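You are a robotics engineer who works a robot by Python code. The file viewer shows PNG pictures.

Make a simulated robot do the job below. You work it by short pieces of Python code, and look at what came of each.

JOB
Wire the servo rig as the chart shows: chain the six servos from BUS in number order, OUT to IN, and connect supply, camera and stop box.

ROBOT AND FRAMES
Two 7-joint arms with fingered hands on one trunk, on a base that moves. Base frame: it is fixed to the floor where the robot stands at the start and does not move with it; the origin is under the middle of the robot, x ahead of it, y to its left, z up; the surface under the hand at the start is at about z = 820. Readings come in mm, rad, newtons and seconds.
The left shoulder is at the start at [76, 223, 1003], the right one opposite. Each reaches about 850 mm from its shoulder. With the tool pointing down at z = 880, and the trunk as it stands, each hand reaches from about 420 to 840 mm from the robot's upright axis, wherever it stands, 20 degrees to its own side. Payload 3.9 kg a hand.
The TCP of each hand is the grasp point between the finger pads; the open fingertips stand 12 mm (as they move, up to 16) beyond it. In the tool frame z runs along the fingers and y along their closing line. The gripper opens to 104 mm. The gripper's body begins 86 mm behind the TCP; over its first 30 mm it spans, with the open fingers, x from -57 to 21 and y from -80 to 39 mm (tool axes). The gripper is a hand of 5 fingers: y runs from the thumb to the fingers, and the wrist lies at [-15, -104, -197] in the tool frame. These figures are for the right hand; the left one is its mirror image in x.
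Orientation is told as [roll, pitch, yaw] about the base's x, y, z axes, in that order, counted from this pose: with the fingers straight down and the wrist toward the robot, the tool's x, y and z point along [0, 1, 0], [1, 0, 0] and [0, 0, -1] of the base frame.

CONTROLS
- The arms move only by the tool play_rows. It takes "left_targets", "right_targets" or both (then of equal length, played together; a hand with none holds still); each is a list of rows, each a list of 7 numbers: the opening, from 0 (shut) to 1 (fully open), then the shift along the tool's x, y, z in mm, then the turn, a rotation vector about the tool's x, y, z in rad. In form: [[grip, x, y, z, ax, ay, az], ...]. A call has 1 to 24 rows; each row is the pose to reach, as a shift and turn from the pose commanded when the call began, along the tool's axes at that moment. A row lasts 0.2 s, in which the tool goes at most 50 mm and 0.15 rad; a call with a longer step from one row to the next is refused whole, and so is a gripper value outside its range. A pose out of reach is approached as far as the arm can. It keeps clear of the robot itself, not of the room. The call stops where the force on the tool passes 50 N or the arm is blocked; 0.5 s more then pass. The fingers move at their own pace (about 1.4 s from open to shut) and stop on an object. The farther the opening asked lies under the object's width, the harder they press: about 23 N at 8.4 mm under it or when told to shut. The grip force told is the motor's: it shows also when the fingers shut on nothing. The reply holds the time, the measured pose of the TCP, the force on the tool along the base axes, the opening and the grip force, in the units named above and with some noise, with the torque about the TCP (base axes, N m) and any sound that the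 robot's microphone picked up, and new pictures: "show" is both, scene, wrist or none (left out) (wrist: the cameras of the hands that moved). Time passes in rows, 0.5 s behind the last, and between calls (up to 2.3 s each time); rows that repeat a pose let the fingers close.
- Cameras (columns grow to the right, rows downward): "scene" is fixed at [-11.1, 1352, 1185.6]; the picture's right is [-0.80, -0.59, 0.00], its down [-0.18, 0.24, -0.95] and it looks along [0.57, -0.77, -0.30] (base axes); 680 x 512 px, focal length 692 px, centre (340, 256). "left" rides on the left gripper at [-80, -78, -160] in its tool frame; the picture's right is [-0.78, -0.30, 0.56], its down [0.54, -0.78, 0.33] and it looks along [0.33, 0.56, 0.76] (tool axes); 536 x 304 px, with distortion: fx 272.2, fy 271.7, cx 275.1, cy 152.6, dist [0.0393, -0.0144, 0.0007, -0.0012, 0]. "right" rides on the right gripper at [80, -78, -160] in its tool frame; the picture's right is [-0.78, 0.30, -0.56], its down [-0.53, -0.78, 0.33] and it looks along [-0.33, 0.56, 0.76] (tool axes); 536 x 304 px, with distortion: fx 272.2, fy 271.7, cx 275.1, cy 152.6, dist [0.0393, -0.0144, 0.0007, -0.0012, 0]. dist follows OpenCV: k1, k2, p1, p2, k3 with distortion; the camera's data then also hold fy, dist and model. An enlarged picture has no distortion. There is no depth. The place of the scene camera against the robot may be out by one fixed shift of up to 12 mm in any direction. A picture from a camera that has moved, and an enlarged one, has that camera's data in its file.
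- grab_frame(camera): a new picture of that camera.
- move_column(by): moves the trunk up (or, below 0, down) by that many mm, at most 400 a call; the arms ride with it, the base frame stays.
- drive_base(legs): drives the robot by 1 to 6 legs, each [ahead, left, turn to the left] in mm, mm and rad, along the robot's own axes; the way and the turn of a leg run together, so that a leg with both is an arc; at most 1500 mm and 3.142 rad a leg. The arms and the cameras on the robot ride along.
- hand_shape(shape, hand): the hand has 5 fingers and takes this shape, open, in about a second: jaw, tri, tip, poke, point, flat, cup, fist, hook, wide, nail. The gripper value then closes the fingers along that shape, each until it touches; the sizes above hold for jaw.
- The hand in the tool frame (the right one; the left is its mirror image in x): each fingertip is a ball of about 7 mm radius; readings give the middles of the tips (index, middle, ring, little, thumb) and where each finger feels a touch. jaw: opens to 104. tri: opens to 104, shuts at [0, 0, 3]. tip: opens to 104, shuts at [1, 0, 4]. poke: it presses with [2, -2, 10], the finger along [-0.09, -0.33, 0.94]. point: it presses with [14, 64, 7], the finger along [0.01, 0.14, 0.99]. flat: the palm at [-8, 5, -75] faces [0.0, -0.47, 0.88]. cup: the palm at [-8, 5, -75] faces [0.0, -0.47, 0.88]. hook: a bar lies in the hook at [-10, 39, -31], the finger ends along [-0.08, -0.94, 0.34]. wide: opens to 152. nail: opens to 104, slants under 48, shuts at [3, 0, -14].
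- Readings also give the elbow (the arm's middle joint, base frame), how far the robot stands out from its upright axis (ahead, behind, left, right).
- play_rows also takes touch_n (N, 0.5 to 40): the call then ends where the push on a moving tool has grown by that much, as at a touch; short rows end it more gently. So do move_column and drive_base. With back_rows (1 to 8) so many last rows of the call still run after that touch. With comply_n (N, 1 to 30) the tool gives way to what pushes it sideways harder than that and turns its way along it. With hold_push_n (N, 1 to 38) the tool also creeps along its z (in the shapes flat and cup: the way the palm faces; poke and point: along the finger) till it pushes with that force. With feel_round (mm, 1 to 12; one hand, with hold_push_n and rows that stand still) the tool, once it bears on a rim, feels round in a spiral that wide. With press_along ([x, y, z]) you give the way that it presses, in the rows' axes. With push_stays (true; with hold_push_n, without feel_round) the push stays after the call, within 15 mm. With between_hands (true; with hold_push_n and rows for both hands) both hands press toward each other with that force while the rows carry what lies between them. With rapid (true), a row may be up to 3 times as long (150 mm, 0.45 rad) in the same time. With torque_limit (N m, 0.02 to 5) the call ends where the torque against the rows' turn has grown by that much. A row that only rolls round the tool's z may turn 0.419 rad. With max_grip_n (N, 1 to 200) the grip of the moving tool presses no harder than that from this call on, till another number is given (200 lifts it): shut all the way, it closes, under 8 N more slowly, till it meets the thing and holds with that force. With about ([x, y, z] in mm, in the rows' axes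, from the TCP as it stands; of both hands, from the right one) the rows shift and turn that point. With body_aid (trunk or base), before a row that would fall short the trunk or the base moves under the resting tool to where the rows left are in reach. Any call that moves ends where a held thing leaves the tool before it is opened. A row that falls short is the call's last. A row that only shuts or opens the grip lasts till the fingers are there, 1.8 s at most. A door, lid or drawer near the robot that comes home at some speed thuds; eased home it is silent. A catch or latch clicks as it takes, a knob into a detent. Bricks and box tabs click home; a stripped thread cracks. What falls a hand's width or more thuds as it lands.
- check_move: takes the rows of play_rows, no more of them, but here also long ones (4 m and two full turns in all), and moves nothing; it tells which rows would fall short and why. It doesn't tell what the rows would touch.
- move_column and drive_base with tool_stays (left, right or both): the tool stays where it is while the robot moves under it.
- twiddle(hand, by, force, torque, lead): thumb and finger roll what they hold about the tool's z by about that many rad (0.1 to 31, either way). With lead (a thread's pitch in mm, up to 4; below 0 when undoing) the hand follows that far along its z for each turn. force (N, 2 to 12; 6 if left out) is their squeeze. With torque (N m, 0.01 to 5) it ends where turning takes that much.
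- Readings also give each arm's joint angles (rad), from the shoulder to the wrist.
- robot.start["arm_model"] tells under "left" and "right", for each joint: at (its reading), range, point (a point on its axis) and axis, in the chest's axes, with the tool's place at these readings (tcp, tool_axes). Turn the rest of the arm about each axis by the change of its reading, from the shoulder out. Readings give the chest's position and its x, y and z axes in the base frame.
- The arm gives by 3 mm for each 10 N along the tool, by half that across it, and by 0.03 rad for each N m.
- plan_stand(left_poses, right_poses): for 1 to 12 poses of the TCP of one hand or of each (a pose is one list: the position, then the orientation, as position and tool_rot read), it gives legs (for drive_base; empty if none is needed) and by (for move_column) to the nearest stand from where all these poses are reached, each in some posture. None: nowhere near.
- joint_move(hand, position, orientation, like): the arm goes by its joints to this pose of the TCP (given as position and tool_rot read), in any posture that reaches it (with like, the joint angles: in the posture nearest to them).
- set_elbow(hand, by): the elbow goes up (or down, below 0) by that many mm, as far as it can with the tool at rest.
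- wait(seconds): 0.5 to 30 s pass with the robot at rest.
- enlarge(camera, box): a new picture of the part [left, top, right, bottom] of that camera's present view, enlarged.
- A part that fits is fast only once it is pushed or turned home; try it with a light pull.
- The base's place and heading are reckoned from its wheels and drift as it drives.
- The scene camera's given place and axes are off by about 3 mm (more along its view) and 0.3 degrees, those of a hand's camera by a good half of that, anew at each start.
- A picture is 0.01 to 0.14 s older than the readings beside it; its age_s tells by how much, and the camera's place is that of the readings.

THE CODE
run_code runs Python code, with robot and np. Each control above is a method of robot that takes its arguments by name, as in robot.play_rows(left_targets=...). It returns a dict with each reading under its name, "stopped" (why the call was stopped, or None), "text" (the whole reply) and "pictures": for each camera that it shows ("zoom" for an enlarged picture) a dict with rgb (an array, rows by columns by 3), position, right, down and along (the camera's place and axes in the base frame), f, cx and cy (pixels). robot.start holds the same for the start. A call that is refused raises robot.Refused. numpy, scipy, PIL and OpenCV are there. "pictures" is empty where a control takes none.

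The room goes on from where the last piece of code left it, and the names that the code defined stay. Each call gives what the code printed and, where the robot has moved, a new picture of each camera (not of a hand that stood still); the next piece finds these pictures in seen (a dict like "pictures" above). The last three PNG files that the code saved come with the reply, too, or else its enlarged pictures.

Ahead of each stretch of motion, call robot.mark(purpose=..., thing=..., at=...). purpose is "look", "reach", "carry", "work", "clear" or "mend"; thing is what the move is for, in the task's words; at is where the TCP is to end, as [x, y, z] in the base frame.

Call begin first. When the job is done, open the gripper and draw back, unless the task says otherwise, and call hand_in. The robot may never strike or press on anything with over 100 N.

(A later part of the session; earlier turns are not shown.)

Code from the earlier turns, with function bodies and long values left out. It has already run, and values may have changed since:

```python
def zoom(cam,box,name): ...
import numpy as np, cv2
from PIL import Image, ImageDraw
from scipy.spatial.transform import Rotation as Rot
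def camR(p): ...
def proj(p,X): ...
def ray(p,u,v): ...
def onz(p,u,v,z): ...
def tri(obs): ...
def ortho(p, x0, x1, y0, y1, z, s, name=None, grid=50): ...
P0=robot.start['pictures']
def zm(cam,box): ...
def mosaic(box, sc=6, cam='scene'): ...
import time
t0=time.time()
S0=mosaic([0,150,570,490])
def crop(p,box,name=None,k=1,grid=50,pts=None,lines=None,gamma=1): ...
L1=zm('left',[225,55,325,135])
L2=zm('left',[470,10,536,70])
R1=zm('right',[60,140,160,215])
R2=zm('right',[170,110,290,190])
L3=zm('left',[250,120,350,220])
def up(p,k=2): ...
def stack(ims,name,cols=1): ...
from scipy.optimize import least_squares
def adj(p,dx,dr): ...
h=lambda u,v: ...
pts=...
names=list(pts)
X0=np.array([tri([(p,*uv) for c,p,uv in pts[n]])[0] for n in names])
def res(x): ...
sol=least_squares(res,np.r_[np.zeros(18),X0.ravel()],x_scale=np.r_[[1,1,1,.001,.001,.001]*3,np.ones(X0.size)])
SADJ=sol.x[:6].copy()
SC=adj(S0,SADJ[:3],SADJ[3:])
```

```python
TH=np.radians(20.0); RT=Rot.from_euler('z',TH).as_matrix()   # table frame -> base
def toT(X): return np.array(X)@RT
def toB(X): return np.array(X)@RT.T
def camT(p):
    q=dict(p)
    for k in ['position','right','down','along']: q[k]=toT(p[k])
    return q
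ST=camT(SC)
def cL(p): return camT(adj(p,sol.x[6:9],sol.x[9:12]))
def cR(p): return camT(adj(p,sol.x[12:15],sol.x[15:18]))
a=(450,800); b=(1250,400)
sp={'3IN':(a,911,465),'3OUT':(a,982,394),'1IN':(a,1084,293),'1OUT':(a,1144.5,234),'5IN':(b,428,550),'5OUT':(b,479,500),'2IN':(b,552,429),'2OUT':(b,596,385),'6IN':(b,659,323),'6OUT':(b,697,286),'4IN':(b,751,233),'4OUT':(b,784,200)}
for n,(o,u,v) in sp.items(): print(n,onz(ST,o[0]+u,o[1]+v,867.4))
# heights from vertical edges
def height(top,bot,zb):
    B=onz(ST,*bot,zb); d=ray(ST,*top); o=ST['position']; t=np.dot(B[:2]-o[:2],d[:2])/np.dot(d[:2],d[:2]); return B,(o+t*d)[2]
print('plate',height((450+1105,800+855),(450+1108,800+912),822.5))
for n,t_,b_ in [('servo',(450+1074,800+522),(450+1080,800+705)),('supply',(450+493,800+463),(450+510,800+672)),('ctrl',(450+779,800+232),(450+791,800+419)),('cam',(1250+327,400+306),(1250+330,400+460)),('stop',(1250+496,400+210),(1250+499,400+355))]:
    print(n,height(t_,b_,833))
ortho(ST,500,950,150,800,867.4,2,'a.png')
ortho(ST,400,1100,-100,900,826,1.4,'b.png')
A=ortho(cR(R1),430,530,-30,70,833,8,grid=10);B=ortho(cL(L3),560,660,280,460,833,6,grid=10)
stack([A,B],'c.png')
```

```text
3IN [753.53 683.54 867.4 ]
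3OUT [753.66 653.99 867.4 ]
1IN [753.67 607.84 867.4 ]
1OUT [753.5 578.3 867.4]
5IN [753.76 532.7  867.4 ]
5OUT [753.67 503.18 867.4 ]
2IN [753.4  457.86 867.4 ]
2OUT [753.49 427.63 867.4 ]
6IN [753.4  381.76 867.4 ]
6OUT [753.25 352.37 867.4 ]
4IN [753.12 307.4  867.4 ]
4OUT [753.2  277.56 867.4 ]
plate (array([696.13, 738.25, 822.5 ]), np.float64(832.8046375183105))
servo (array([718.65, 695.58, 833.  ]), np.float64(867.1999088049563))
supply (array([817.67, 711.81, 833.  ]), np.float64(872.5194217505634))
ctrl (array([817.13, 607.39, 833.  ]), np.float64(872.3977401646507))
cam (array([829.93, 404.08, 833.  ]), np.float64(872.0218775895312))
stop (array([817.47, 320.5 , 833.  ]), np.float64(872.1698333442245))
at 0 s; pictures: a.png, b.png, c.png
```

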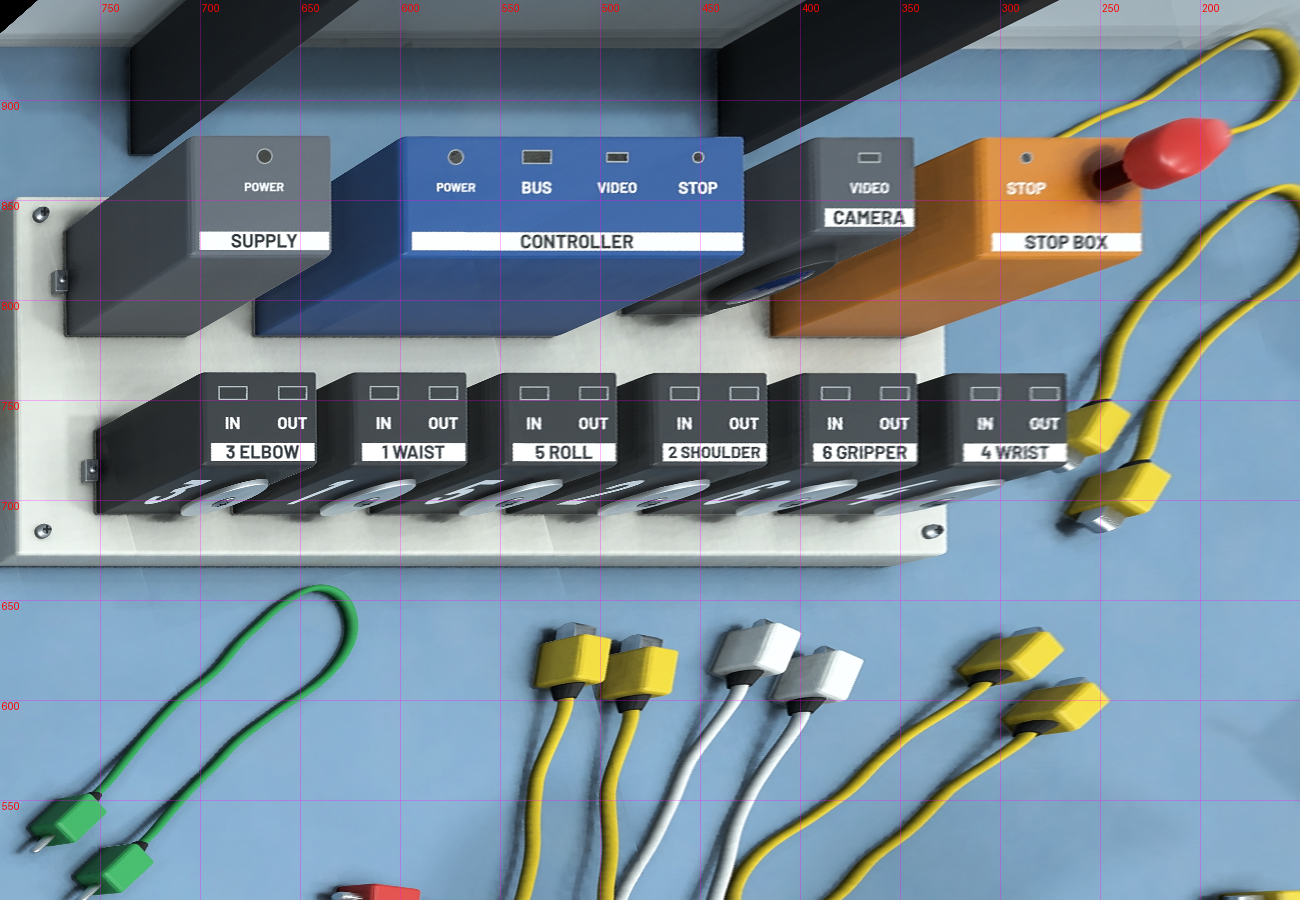

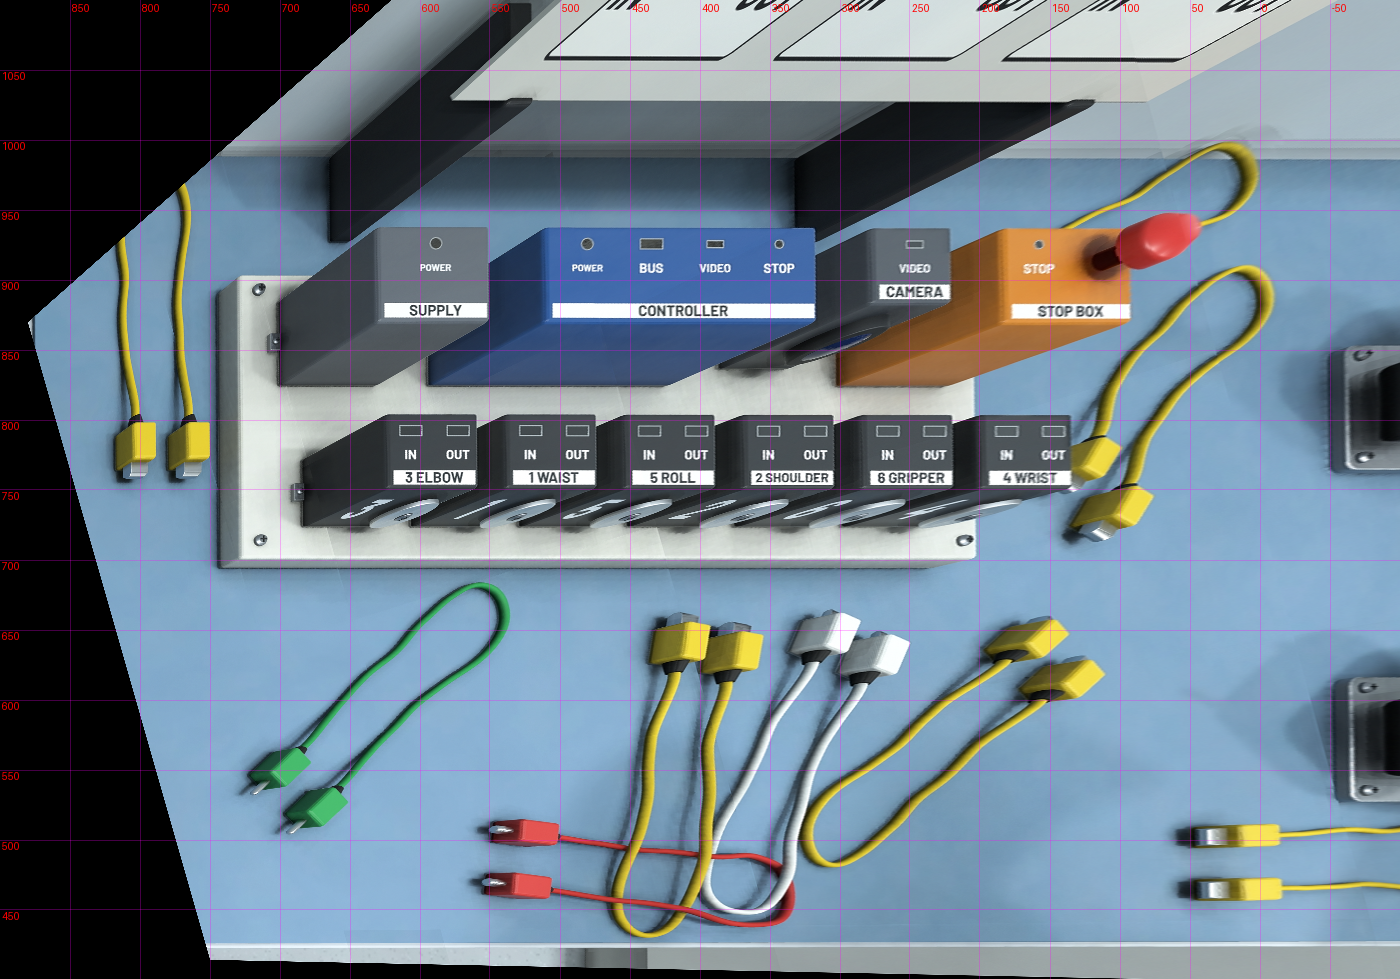

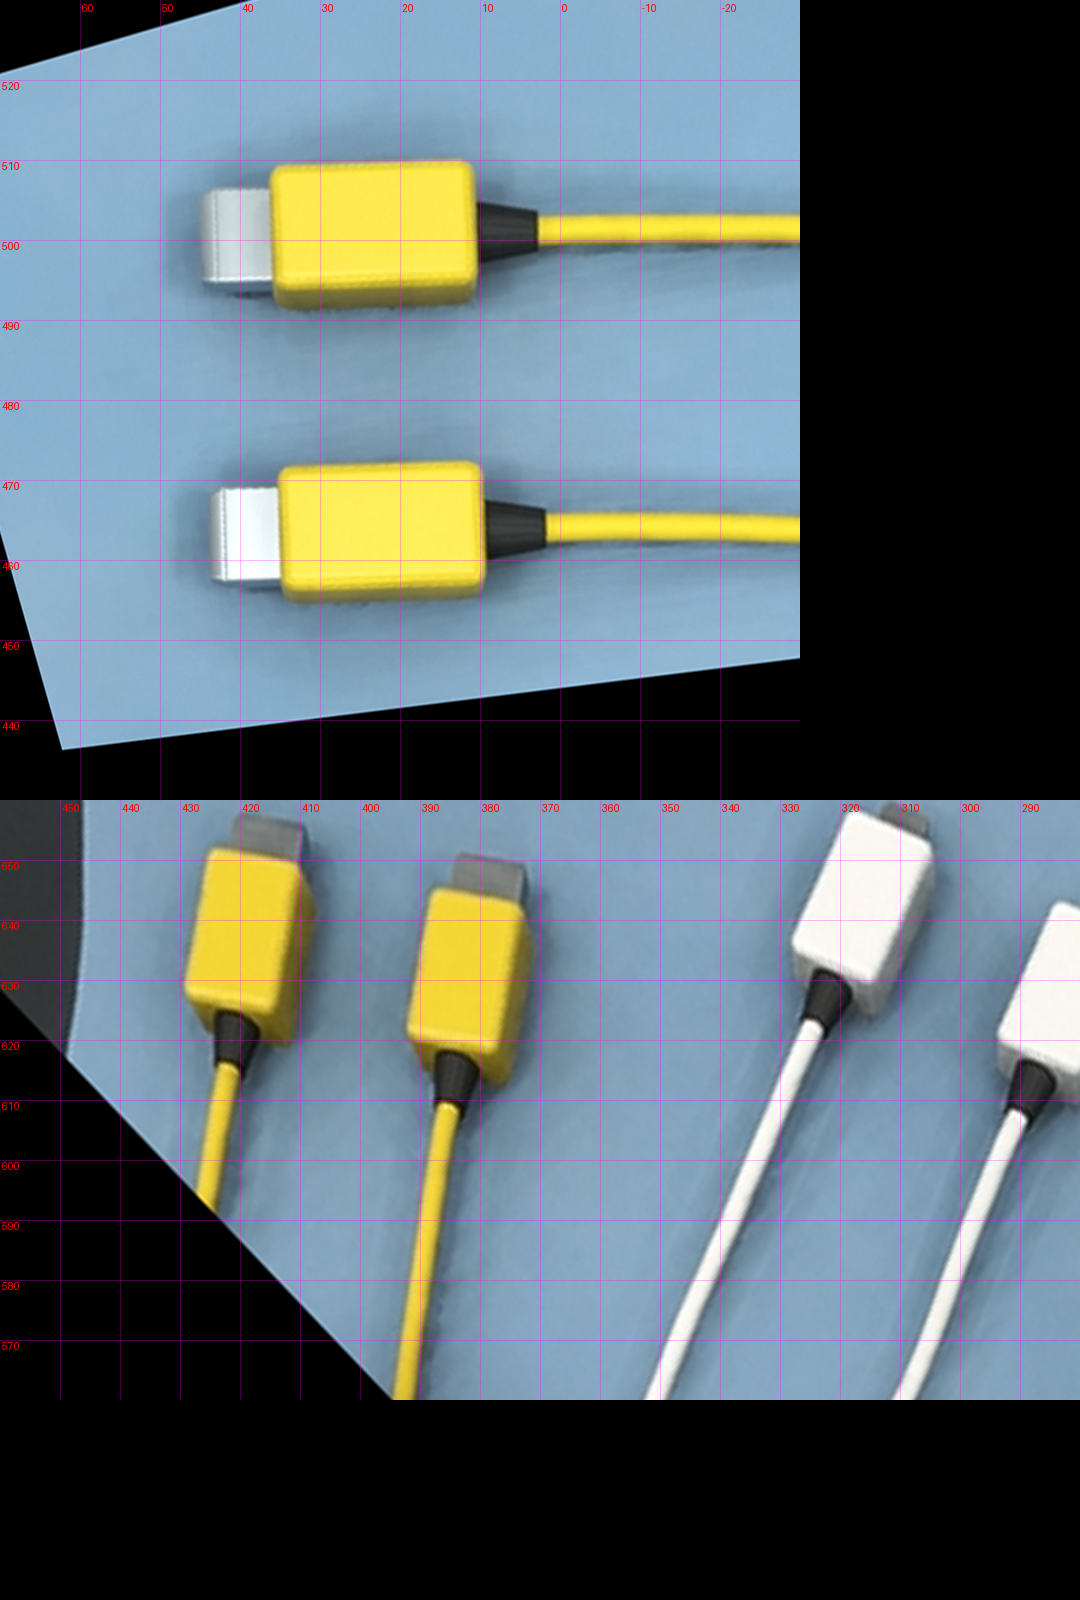

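```python
H0=mosaic([460,0,680,150],sc=6)
crop(H0,[0,0,1320,900],'a.png',gamma=0.6,grid=100)
Z=zm('scene',[560,380,680,512]); crop(Z,[0,0,680,512],'b.png',gamma=0.7)
print(robot.start['text'])
```

```text
t: 0.0
left_position: [322.9, 473.3, 1075.0]
left_tool_rot: [-0.002, 0.0, 0.001]
left_force: [0.0, -0.6, -1.0]
left_ft_torque: [-0.03, -0.01, -0.03]
left_gripper_width: 103.8
left_grip_force: 0.1
left_shape: jaw
left_fingertips: [[-6.3, 58.2, 3.4], [11.3, 58.8, 3.6], [27.9, 59.9, 0.3], [42.7, 56.9, -19.1], [0.2, -59.1, 2.3]]
left_joint angles: [0.14, 1.538, 1.196, 1.887, 1.695, -2.011, 0.314]
left_elbow: [85.8, 552.9, 1010.6]
right_position: [430.3, 72.8, 1043.4]
right_tool_rot: [-0.002, 0.003, -0.001]
right_force: [-0.6, 0.0, -0.3]
right_ft_torque: [-0.02, 0.0, 0.01]
right_gripper_width: 103.6
right_grip_force: 0.0
right_shape: jaw
right_fingertips: [[6.0, 58.7, 2.7], [-11.0, 58.9, 3.6], [-28.8, 59.0, -0.1], [-42.5, 56.6, -17.8], [-0.1, -58.3, 1.8]]
right_joint angles: [2.231, 0.072, -1.208, 1.714, -1.752, 1.937, -1.573]
right_elbow: [372.6, -225.7, 1146.8]
trunk travel left (down, up): [-134.0, 257.0]
robot x, y, heading: [0.4, 4.2, 0.001]
stands out: [507.0, 437.0, 613.0, 288.0]
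chest position: [39.4, 3.3, 1012.9]
chest axes: [[0.9723, -0.0006, -0.2336], [0.0, 1.0, -0.0025], [0.2336, 0.0024, 0.9723]]
at 0 s; pictures: a.png, b.png
```

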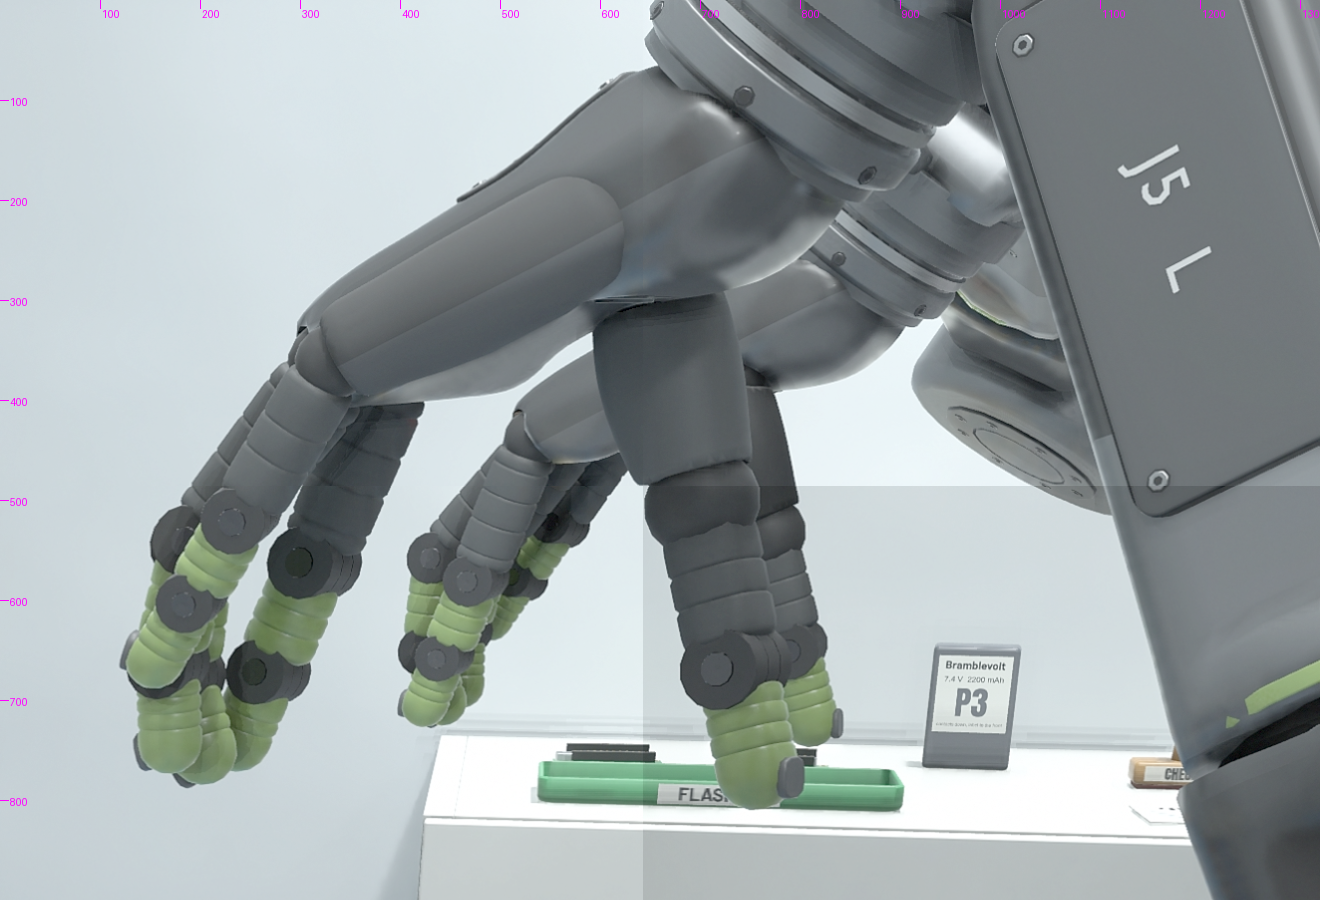

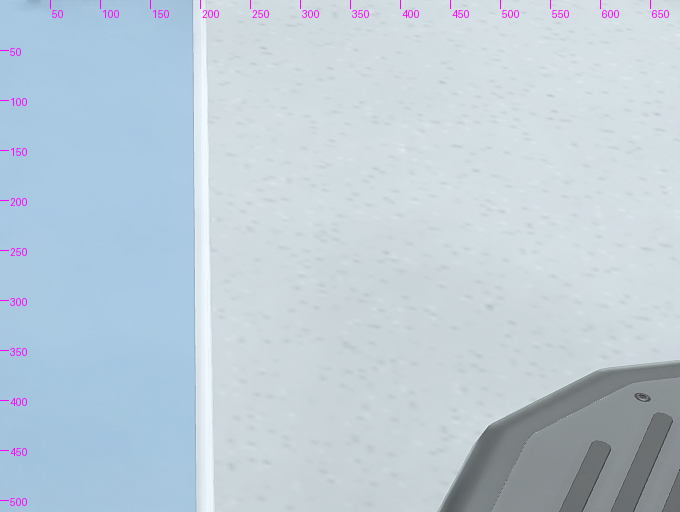

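```python
ZT=822.3
SOCK={}
for i,n in enumerate('315264'):
    SOCK[n+'IN']=np.array([753.6-0.08*i,683.2-75.2*i,867.3]); SOCK[n+'OUT']=np.array([753.6-0.08*i,653.4-75.2*i,867.3])
for n,(o,u,v) in {'SUP':(a,355.5,349.5),'PWR':(a,617.5,161.5),'BUS':(a,712,93),'VID':(a,799.5,30),'STP':(b,79,372),'CAM':(b,231,262.5),'SBX':(b,350,176)}.items():
    SOCK[n]=onz(ST,o[0]+u,o[1]+v,872.4); print(n,SOCK[n])
L4=zm('left',[255,0,365,70]); L4T=cL(L4)
A=ortho(L4T,690,1000,50,280,ZT+12,3,grid=20)
B=ortho(ST,740,830,740,840,ZT+12,7,grid=10)
stack([A,B],'a.png',cols=2)
# chart
print('chart low left',onz(ST,70*6,(329-150)*6,880),onz(ST,70*6,(329-150)*6,900))
R0=np.array([[0,1,0],[1,0,0],[0,0,-1]],float).T
def rpy2R(r): return Rot.from_euler('xyz',r).as_matrix()@R0
def R2rpy(R): return Rot.from_matrix(R@R0.T).as_euler('xyz')
AM=robot.start['arm_model']
def fk(side,q,full=False):
    m=AM[side]; R=np.eye(3); t=np.zeros(3); ps=[]; ax=[]
    for i in range(7):
        p=R@np.array(m['point'][i])+t; a_=np.array(m['axis'][i]); a_=R@(a_/np.linalg.norm(a_)); ps.append(p); ax.append(a_)
        Ri=Rot.from_rotvec(a_*(q[i]-m['at'][i])).as_matrix(); R=Ri@R; t=Ri@(t-p)+p
    P=R@np.array(m['tcp'])+t; Rt=R@np.array(m['tool_axes']).T
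    return (P,Rt,np.array(ps),np.array(ax)) if full else (P,Rt)
st=robot.start
C=np.array(st['chest axes']).T; cp=np.array(st['chest position'])
for s in ['left','right']:
    P,Rt=fk(s,st[s+'_joint angles']); print(C@P+cp,R2rpy(C@Rt))
def Rz(d): return Rot.from_euler('z',d,degrees=True).as_matrix()
def grasp_R(side,p,n,theta,case='A'):
    # p plug direction, n normal of the face turned to the hand; returns tool axes (columns)
    th=np.radians(theta); p=np.array(p,float); n=np.array(n,float)
    z=p*np.sin(th)-n*np.cos(th); x=p*np.cos(th)+n*np.sin(th)
    if (side=='left')!=(case=='B'): x=-x
    return np.column_stack([x,np.cross(z,x),z])
def pose6(PT,RTt): return list(map(float,np.r_[toB(PT),R2rpy(RT@RTt)]))
dirv=lambda d:np.array([np.cos(np.radians(d)),np.sin(np.radians(d)),0])
UP=np.array([0,0,1.]); DN=-UP
tests={'Y5':([920,185,830],grasp_R('right',dirv(118),UP,25)),'BUS':([863,541,892],grasp_R('right',DN,[-1,0,0],25)),'Y1':([785,771,830],grasp_R('right',dirv(180),UP,25))}
for n,(P,R) in tests.items():
    r=robot.plan_stand(right_poses=[pose6(P,R)]); print(n,r.get('text') if r else r)
```

```text
SUP [865.57 677.1  872.4 ]
PWR [865.   583.15 872.4 ]
BUS [864.96 543.38 872.4 ]
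VID [864.79 503.58 872.4 ]
STP [864.85 463.94 872.4 ]
CAM [864.53 379.62 872.4 ]
SBX [864.51 302.67 872.4 ]
chart low left [942.45 681.56 880.  ] [910.45 720.43 900.  ]
[ 322.47  471.36 1078.31] [ 0.  0. -0.]
[ 430.34   71.56 1045.4 ] [ 0. -0.  0.]
Y5 legs: [[75.0, 225.0, 0.0], [0.0, 0.0, 1.047]]
by: -100.0
BUS legs: [[0.0, 375.0, 0.0], [0.0, 0.0, 0.524]]
by: -100.0
Y1 legs: [[-75.0, 600.0, 0.0], [0.0, 0.0, 1.571]]
by: -100.0
at 0 s; pictures: scene, a.png
```

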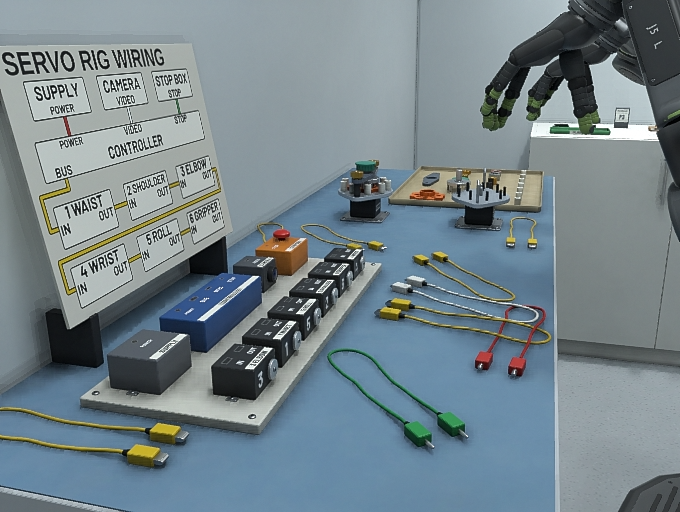

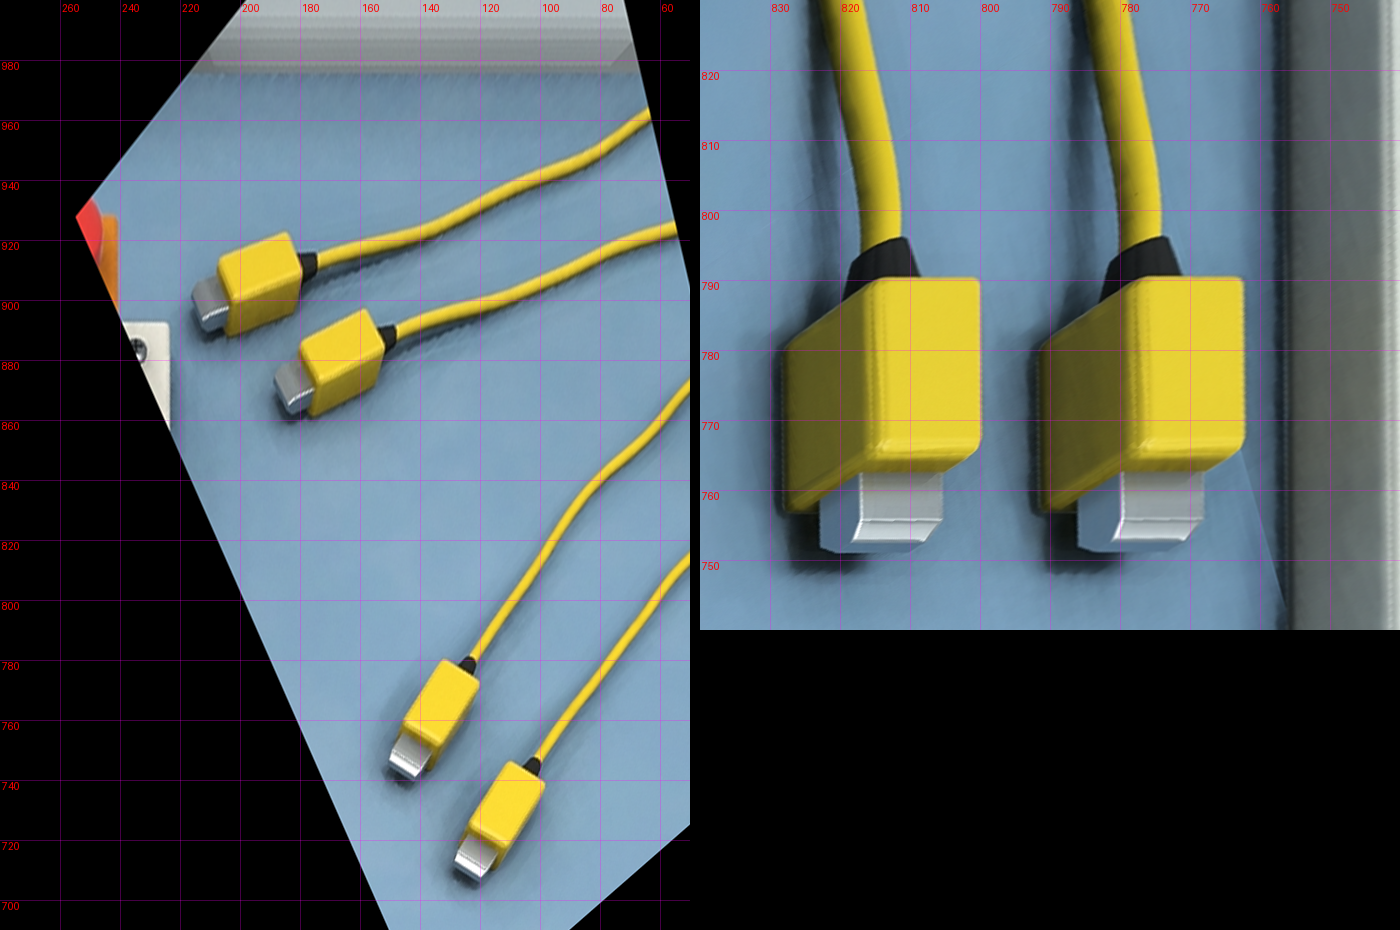

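```python
A=zm('right',[0,200,300,304]); B=zm('left',[380,120,536,304]); Cc=zm('scene',[0,440,200,512])
stack([up(A),up(B)],'a.png'); Image.fromarray(Cc['rgb']).save('b.png')
G=camT(adj(P0['scene'],SADJ[:3],SADJ[3:]))
for z in [0,100,200,300,400]: print(z,onz(G,647,490,z),onz(G,636,512,z),onz(G,675,474,z))
print(onz(G,0,487,ZT),onz(G,100,512,ZT))
```

```text
0 [ 113.81 -512.91    0.  ] [ 152.64 -405.86    0.  ] [  28.84 -613.      0.  ]
100 [ 142.82 -362.13  100.  ] [ 178.36 -264.13  100.  ] [  65.03 -453.77  100.  ]
200 [ 171.83 -211.36  200.  ] [ 204.09 -122.4   200.  ] [ 101.21 -294.54  200.  ]
300 [200.83 -60.59 300.  ] [229.81  19.32 300.  ] [ 137.4  -135.31  300.  ]
400 [229.84  90.18 400.  ] [255.54 161.05 400.  ] [173.59  23.92 400.  ]
[877.15 872.66 822.3 ] [775.85 877.44 822.3 ]
at 0 s; pictures: a.png, b.png
```

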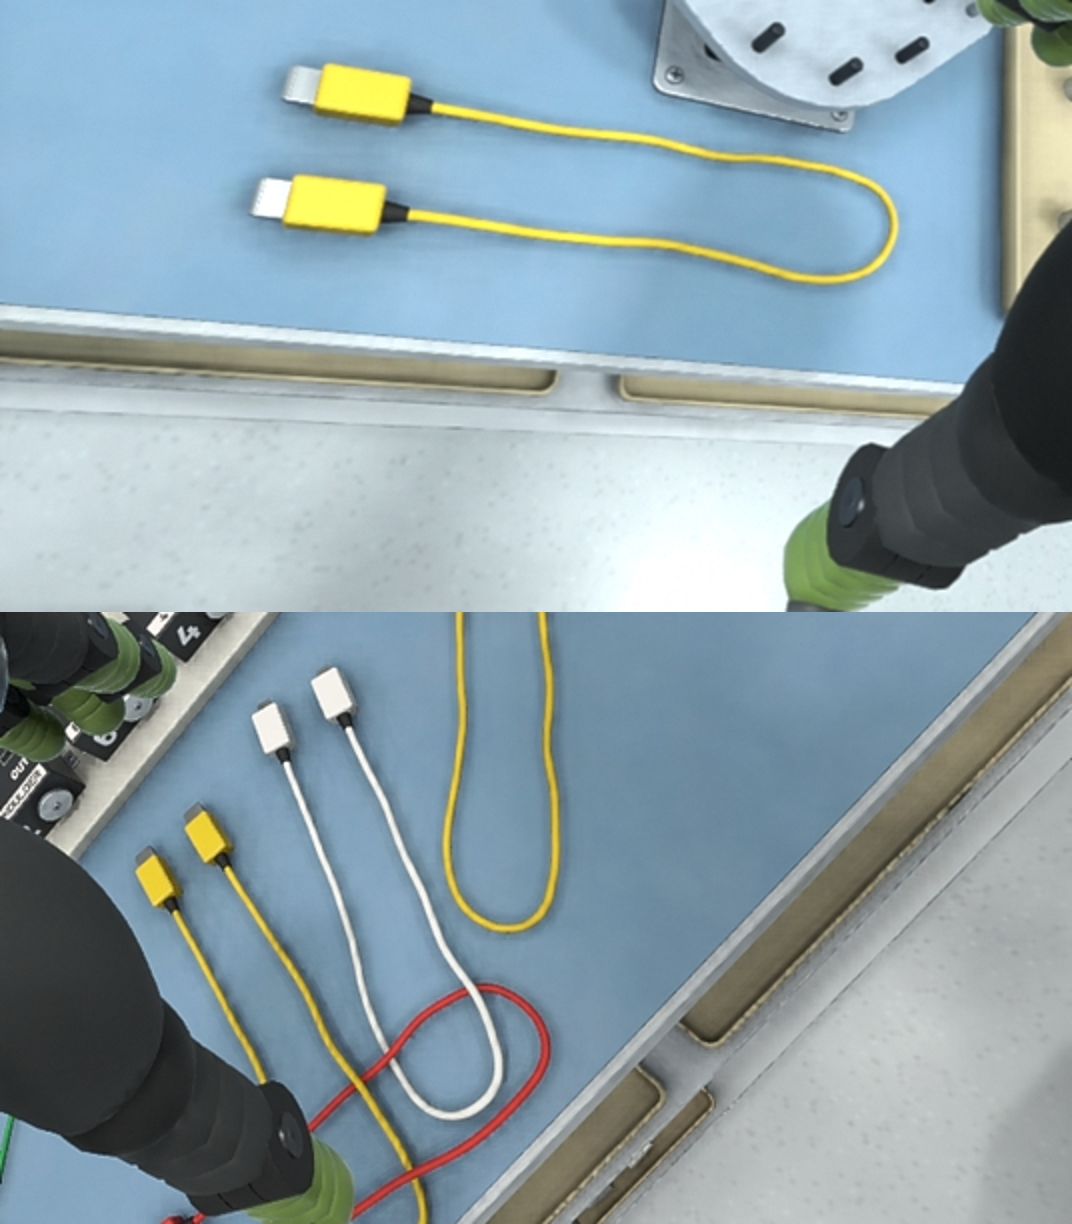

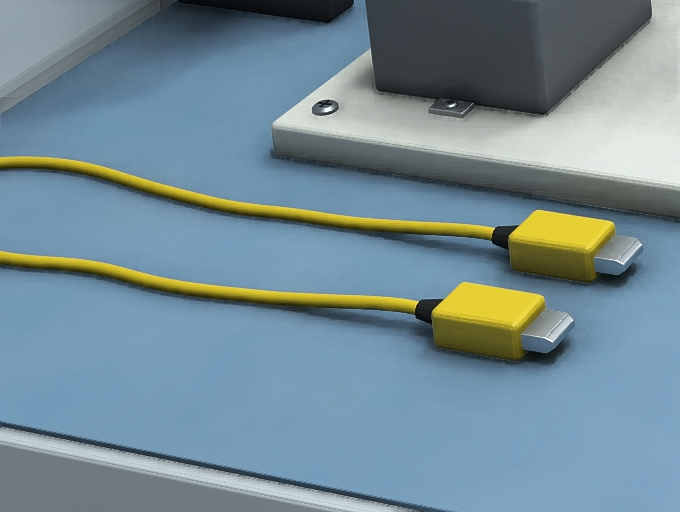

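```python
def rowto(P0_,R0_,P,R,g):
    return [float(g)]+list(map(float,R0_.T@(np.array(P)-P0_)))+list(map(float,Rot.from_matrix(R0_.T@R).as_rotvec()))
Pr=np.array(st['right_position']); Rr=rpy2R(st['right_tool_rot'])
for x in [700,740,780,820,860,900,940,980]:
    r=robot.check_move(right_targets=[rowto(Pr,Rr,[x,-220,832],R0,1)])
    print(x,r['text'].replace('\n',' | '))
print({k:v for k,v in r.items() if k!='text'})
```

```text
700 every row is in reach | right fingertips at the last pose, as now bent (base frame): [[758.0, -213.0, 830.0], [759.0, -230.0, 829.0], [759.0, -247.0, 833.0], [757.0, -262.0, 852.0], [641.0, -220.0, 831.0]]
740 every row is in reach | right fingertips at the last pose, as now bent (base frame): [[798.0, -213.0, 830.0], [799.0, -230.0, 829.0], [799.0, -247.0, 833.0], [797.0, -262.0, 852.0], [681.0, -220.0, 831.0]]
780 every row is in reach | right fingertips at the last pose, as now bent (base frame): [[838.0, -213.0, 830.0], [839.0, -230.0, 829.0], [839.0, -247.0, 833.0], [837.0, -262.0, 852.0], [721.0, -219.0, 831.0]]
820 right hand would fall short: row 1 (row 1: joint 7 at its end (1 is at the shoulder); short by 12.0 mm and 0.0 rad; the last pose is in reach with the trunk moved by -50.0 mm; with body_aid the robot looks for a place from which the rows are in reach) | right fingertips at the last pose, as now bent (base frame): [[878.0, -213.0, 830.0], [879.0, -230.0, 829.0], [879.0, -247.0, 833.0], [877.0, -262.0, 852.0], [761.0, -219.0, 831.0]]
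860 right hand would fall short: row 1 (row 1: joint 7 at its end (1 is at the shoulder); short by 66.0 mm and 0.0 rad; no clear posture reaches the last pose from here; it does with the base 100.0 mm ahead and 0.0 to the left; with body_aid the robot looks for a place from which the rows are in reach) | right fingertips at the last pose, as now bent (base frame): [[918.0, -213.0, 831.0], [919.0, -230.0, 829.0], [919.0, -247.0, 833.0], [917.0, -262.0, 852.0], [801.0, -219.0, 831.0]]
900 right hand would fall short: row 1 (row 1: joint 7 at its end (1 is at the shoulder); short by 118.0 mm and 0.0 rad; no clear posture reaches the last pose from here; it does with the base 200.0 mm ahead and 0.0 to the left; with body_aid the robot looks for a place from which the rows are in reach) | right fingertips at the last pose, as now bent (base frame): [[958.0, -213.0, 831.0], [959.0, -230.0, 830.0], [959.0, -247.0, 834.0], [957.0, -262.0, 853.0], [841.0, -219.0, 831.0]]
940 right hand would fall short: row 1 (row 1: the arm is stretched; short by 167.0 mm and 0.0 rad; no clear posture reaches the last pose from here; it does with the base 200.0 mm ahead and 0.0 to the left; with body_aid the robot looks for a place from which the rows are in reach) | right fingertips at the last pose, as now bent (base frame): [[998.0, -213.0, 831.0], [999.0, -230.0, 830.0], [999.0, -247.0, 834.0], [997.0, -262.0, 853.0], [881.0, -219.0, 831.0]]
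980 right hand would fall short: row 1 (row 1: the arm is stretched; short by 216.0 mm and 0.0 rad; no clear posture reaches the last pose from here; it does with the base 300.0 mm ahead and 0.0 to the left; with body_aid the robot looks for a place from which the rows are in reach) | right fingertips at the last pose, as now bent (base frame): [[1038.0, -213.0, 831.0], [1039.0, -230.0, 830.0], [1039.0, -247.0, 834.0], [1037.0, -262.0, 853.0], [921.0, -219.0, 832.0]]
{'stopped': None, 'right hand would fall short': 'row 1 (row 1: the arm is stretched; short by 216.0 mm and 0.0 rad; no clear posture reaches the last pose from here; it does with the base 300.0 mm ahead and 0.0 to the left; with body_aid the robot looks for a place from which the rows are in reach)', 'right fingertips at the last pose, as now bent (base frame)': [[1038.0, -213.0, 831.0], [1039.0, -230.0, 830.0], [1039.0, -247.0, 834.0], [1037.0, -262.0, 853.0], [921.0, -219.0, 832.0]], 'pictures': {}}
at 0 s; pictures: scene
```

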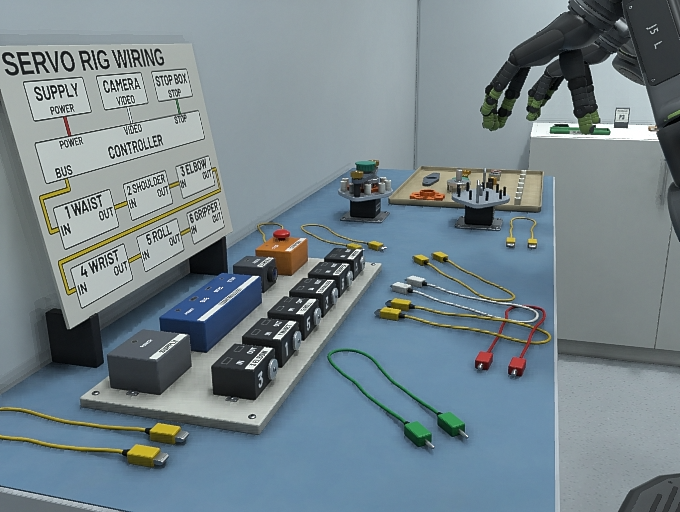

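```python
robot.mark(purpose='reach',thing='yellow bus cable plug',at=[430,73,1043])
r=robot.hand_shape(shape='tip',hand='right'); print(r['text'])
H1=zm('scene',[515,50,615,135]); crop(H1,[0,0,680,512],'a.png',k=1.6,gamma=0.6,grid=100)
g=robot.grab_frame(camera='right')['pictures']['right']; crop(g,[0,0,536,304],'b.png',k=2,gamma=0.7,grid=0)
```

```text
t: 0.9
left_position: [322.7, 473.8, 1075.0]
left_tool_rot: [-0.002, 0.0, 0.001]
left_force: [0.0, -0.1, 0.9]
left_ft_torque: [0.02, -0.02, -0.01]
left_gripper_width: 103.8
left_grip_force: 0.0
left_shape: jaw
left_fingertips: [[-6.3, 58.2, 3.4], [11.3, 58.8, 3.6], [27.9, 59.9, 0.3], [42.7, 56.9, -19.1], [0.2, -59.1, 2.3]]
left_joint angles: [0.141, 1.536, 1.196, 1.887, 1.696, -2.012, 0.314]
left_elbow: [85.8, 552.9, 1010.6]
right_position: [430.6, 73.0, 1042.3]
right_tool_rot: [-0.002, 0.003, -0.001]
right_force: [-0.1, -0.1, 0.3]
right_ft_torque: [-0.01, -0.03, 0.03]
right_gripper_width: 103.5
right_grip_force: 0.0
right_shape: tip
right_fingertips: [[0.1, 58.0, 1.9], [-9.1, -4.1, -41.9], [-25.1, -6.4, -50.6], [-35.8, -9.5, -55.3], [-0.1, -58.3, 1.8]]
right_joint angles: [2.231, 0.07, -1.208, 1.714, -1.751, 1.939, -1.571]
right_elbow: [371.8, -230.5, 1145.1]
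trunk travel left (down, up): [-134.0, 257.0]
robot x, y, heading: [0.4, 4.2, 0.001]
stands out: [497.0, 437.0, 613.0, 288.0]
chest position: [39.3, 3.3, 1012.9]
chest axes: [[0.9723, -0.0006, -0.2336], [0.0, 1.0, -0.0025], [0.2336, 0.0024, 0.9723]]
at 1 s; pictures: scene, a.png, b.png
```

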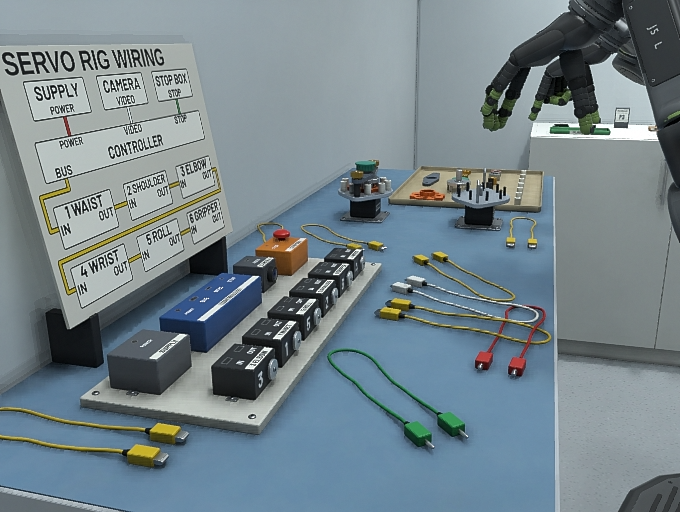

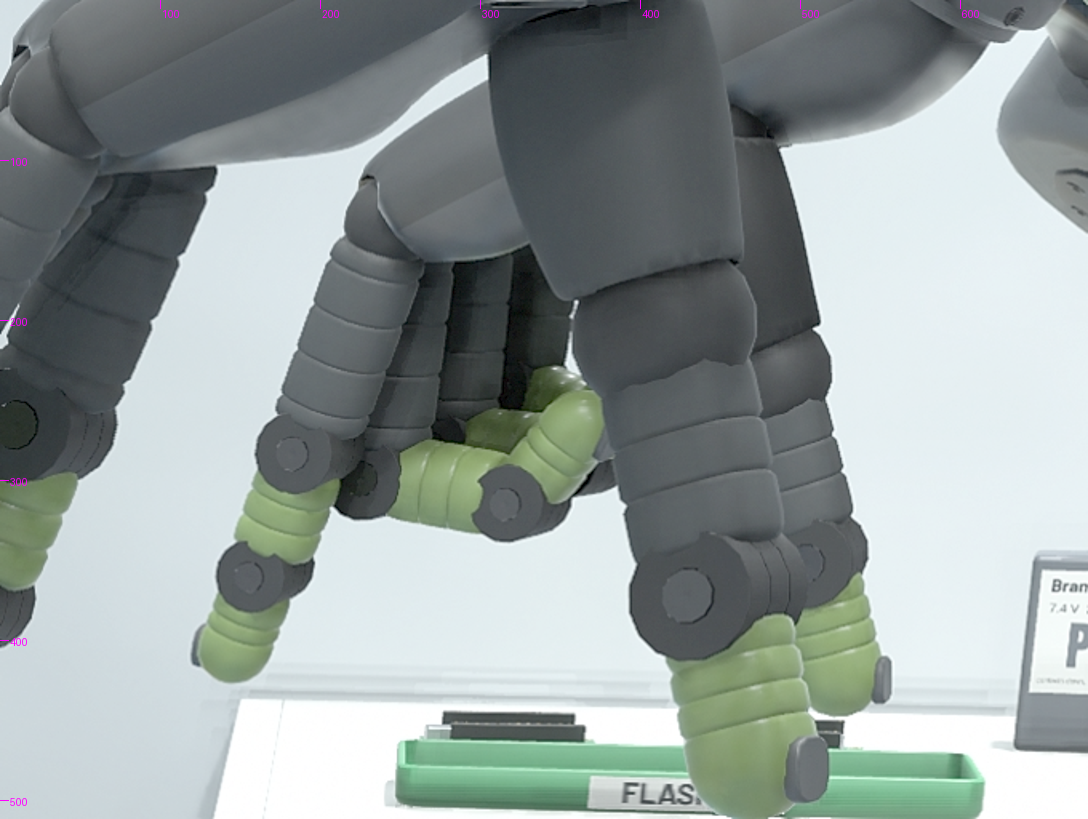

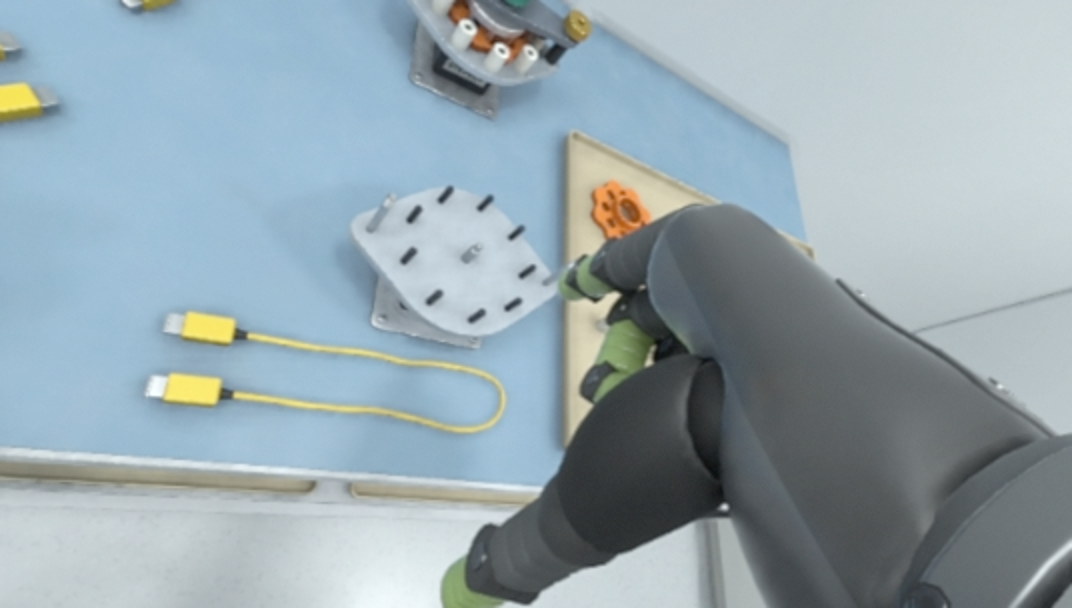

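```python
def rodr(a,t):
    K=np.array([[0,-a[2],a[1]],[a[2],0,-a[0]],[-a[1],a[0],0]]); return np.eye(3)+np.sin(t)*K+(1-np.cos(t))*K@K
AMn={s:dict(p=np.array(AM[s]['point']),a=np.array(AM[s]['axis'])/np.linalg.norm(AM[s]['axis'],axis=1)[:,None],at=np.array(AM[s]['at']),tcp=np.array(AM[s]['tcp']),R=Rot.from_matrix(np.array(AM[s]['tool_axes']).T).as_matrix(),rg=np.array(AM[s]['range'])) for s in AM}
def fk(side,q):
    m=AMn[side]; R=np.eye(3); t=np.zeros(3); ps=np.zeros((7,3)); ax=np.zeros((7,3))
    for i in range(7):
        p=R@m['p'][i]+t; a_=R@m['a'][i]; ps[i]=p; ax[i]=a_
        Ri=rodr(a_,q[i]-m['at'][i]); R=Ri@R; t=Ri@(t-p)+p
    return R@m['tcp']+t,R@m['R'],ps,ax
def rv(R): return cv2.Rodrigues(np.ascontiguousarray(R))[0].ravel()
def ik(side,P,R,q0,it=40,null=0.0):
    rg=AMn[side]['rg']; q=np.array(q0,float); mid=rg.mean(1); hw=(rg[:,1]-rg[:,0])/2
    for k in range(it):
        p,r,ps,ax=fk(side,q); e=np.r_[(P-p)/300,rv(R@r.T)]
        J=np.vstack([np.cross(ax,p-ps).T/300,ax.T])
        Ji=J.T@np.linalg.inv(J@J.T+1e-3*np.eye(6)); dq=Ji@e
        if null and k<it-5:
            z=(q-mid)/hw; dq+=(np.eye(7)-np.linalg.pinv(J)@J)@(-null*z**5/hw)
        m=np.abs(dq).max(); dq*=min(1,0.3/max(m,1e-9)); q=np.clip(q+dq,rg[:,0],rg[:,1])
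        if not null and np.linalg.norm(e)<1e-4: break
    p,r,ps,ax=fk(side,q)
    return q,np.linalg.norm(P-p)+300*np.linalg.norm(rv(R@r.T)),ps
CH_R=Rot.from_matrix(np.array(st['chest axes']).T).as_matrix(); CH_P=np.array([39.,0,1013])
def chest(stand):
    u,v,hd=stand; return np.array([u,v,0])+Rz(hd)@CH_P, Rz(hd)@CH_R
def sols(side,stand,P,R,n=25,seed=0):
    c,Cm=chest(stand); rs=np.random.RandomState(seed); rg=AMn[side]['rg']; out=[]
    for i in range(n):
        q,e,ps=ik(side,Cm.T@(np.array(P)-c),Cm.T@R,rg[:,0]+rs.rand(7)*(rg[:,1]-rg[:,0]),it=70,null=0.5)
        if e<1 and not any(np.abs(q-o[0]).max()<0.4 for o in out): out.append((q,ps@Cm.T+c))
    return out
THETA=40
def pickR(d,side='right',th=None): return grasp_R(side,dirv(d),UP,th or THETA)
def insR(yaw=0,side='right',th=None): return grasp_R(side,DN,-dirv(yaw),th or THETA)
poses={'1IN':([753,608,890],insR()),'BUS':([865,543,895],insR()),'Y1':([782,770,831],pickR(180)),'Y2':([635,420,831],pickR(-10))}
for stand in [(110,620,25),(110,800,0)]:
    print('stand',stand)
    for n,(P,R) in poses.items():
        for q,ps in sols('right',stand,P,R): print(' ',n,q,'elbow',ps[3].round(),'wrist',ps[5].round())
```

```text
stand (110, 620, 25)
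  1IN [ 0.87  0.86 -0.26  2.13 -2.25  1.29  2.38] elbow [510. 288. 841.] wrist [ 612.  503. 1028.]
  1IN [ 1.26  1.19 -0.84  2.13 -2.17  0.96  2.65] elbow [512. 230. 945.] wrist [ 612.  503. 1028.]
  1IN [ 0.97  1.02 -0.45  2.13  0.94 -1.15 -0.64] elbow [512. 256. 884.] wrist [ 611.  504. 1028.]
  1IN [-0.3   2.2   0.35  2.12 -2.56  0.35 -2.71] elbow [ 491.  261. 1165.] wrist [ 612.  504. 1028.]
  1IN [ 2.7  -0.32  2.56  2.13  2.19  1.09 -0.23] elbow [ 427.  620. 1239.] wrist [ 611.  504. 1028.]
  1IN [-0.29  2.21  0.33  2.13  0.55 -0.35  0.47] elbow [ 491.  264. 1169.] wrist [ 611.  504. 1028.]
  BUS [ 1.04  1.   -0.39  1.68 -1.95  1.05  2.04] elbow [521. 263. 891.] wrist [ 724.  438. 1033.]
  BUS [ 1.68  1.25 -1.32  1.68 -1.72  0.68  2.18] elbow [514. 223. 994.] wrist [ 724.  438. 1033.]
  BUS [ 1.01  0.95 -0.3   1.68  1.15 -1.11 -1.12] elbow [522. 274. 877.] wrist [ 723.  439. 1033.]
  BUS [-0.36  2.31  0.16  1.68 -2.56 -0.1  -2.69] elbow [ 503.  289. 1178.] wrist [ 724.  439. 1033.]
  BUS [-0.42  2.16  0.36  1.68 -0.99  0.15  1.89] elbow [ 505.  258. 1141.] wrist [ 724.  438. 1033.]
  BUS [ 2.37 -0.18  2.21  1.68  2.11  1.27  0.05] elbow [ 511.  605. 1170.] wrist [ 723.  439. 1033.]
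  BUS [-0.36  2.27  0.2   1.68  0.17  0.09  0.83] elbow [ 504.  281. 1170.] wrist [ 723.  439. 1033.]
  BUS [-0.55  2.03  0.61  1.68  1.77 -0.29 -0.99] elbow [ 507.  238. 1103.] wrist [ 723.  439. 1033.]
  Y2 [-0.5   2.36  0.42  2.41 -1.81  1.72  0.64] elbow [ 526.  317. 1170.] wrist [517. 547. 973.]
  Y2 [ 0.6  -0.23  0.17  2.41  1.86  1.87 -1.83] elbow [363. 569. 712.] wrist [517. 547. 972.]
  Y2 [ 2.4   1.01 -2.39  2.41  1.22 -2.   -2.59] elbow [ 535.  271. 1096.] wrist [517. 547. 972.]
  Y2 [ 0.59 -0.23  0.17  2.41 -1.28 -1.87  1.31] elbow [364. 568. 712.] wrist [517. 547. 972.]
  Y2 [-0.49  2.37  0.41  2.41  1.33 -1.71 -2.5 ] elbow [ 526.  319. 1172.] wrist [517. 547. 972.]
stand (110, 800, 0)
  1IN [ 1.24  0.81 -0.69  1.77 -1.82  1.03  1.96] elbow [392. 345. 892.] wrist [ 612.  503. 1028.]
  1IN [ 1.81  1.   -1.5   1.77 -1.54  0.61  2.02] elbow [ 380.  309. 1006.] wrist [ 612.  503. 1028.]
  1IN [ 2.54 -0.34  2.56  1.77  1.97  1.26 -0.12] elbow [ 430.  673. 1202.] wrist [ 611.  504. 1028.]
  1IN [ 1.2   0.78 -0.61  1.77  1.29 -1.08 -1.2 ] elbow [394. 353. 880.] wrist [ 612.  504. 1028.]
  1IN [-0.7   2.3   0.75  1.76 -0.76  0.2   1.56] elbow [ 378.  339. 1129.] wrist [ 612.  503. 1028.]
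  1IN [-0.61  2.37  0.6   1.77 -0.14  0.15  1.  ] elbow [ 379.  355. 1154.] wrist [ 612.  503. 1028.]
  1IN [-0.82  2.23  0.94  1.77  2.03 -0.29 -1.31] elbow [ 377.  325. 1100.] wrist [ 612.  504. 1028.]
  BUS [ 1.48  0.67 -0.79  1.12 -1.56  1.04  1.47] elbow [443. 383. 932.] wrist [ 724.  438. 1033.]
  BUS [ 1.83  0.78 -1.52  1.12 -1.01  0.74  1.36] elbow [ 432.  357. 1012.] wrist [ 724.  438. 1033.]
  BUS [ 1.41  0.6  -0.59  1.12  1.43 -1.14 -1.68] elbow [449. 400. 912.] wrist [ 724.  439. 1033.]
  BUS [-0.94  2.45  0.88  1.12 -0.2   0.56  0.94] elbow [ 433.  377. 1094.] wrist [ 724.  439. 1033.]
  BUS [ 2.   -0.27  1.84  1.12 -0.81 -1.53 -2.78] elbow [ 502.  643. 1062.] wrist [ 724.  439. 1033.]
  BUS [ 2.17 -0.19  2.18  1.12  2.06  1.37  0.25] elbow [ 494.  622. 1109.] wrist [ 723.  439. 1033.]
  BUS [-1.12  2.38  1.26  1.12  2.47 -0.63 -1.94] elbow [ 431.  361. 1052.] wrist [ 724.  439. 1033.]
  Y2 [ 2.08  1.06 -2.01  2.16 -2.34  1.82 -0.09] elbow [ 359.  298. 1044.] wrist [517. 547. 973.]
  Y2 [ 1.6   1.09 -1.44  2.16  0.62 -1.99  2.86] elbow [352. 293. 973.] wrist [517. 547. 972.]
  Y2 [ 0.71 -0.1   0.16  2.16 -0.84 -1.77  1.28] elbow [354. 605. 724.] wrist [517. 547. 972.]
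  Y2 [ 0.72 -0.14  0.18  2.16  2.28  1.75 -1.89] elbow [355. 615. 726.] wrist [517. 547. 972.]
  Y2 [-0.57  2.39  0.47  2.16  1.03 -1.46 -2.95] elbow [ 375.  357. 1162.] wrist [517. 547. 972.]
at 1 s; pictures: none, as the robot has not moved
```

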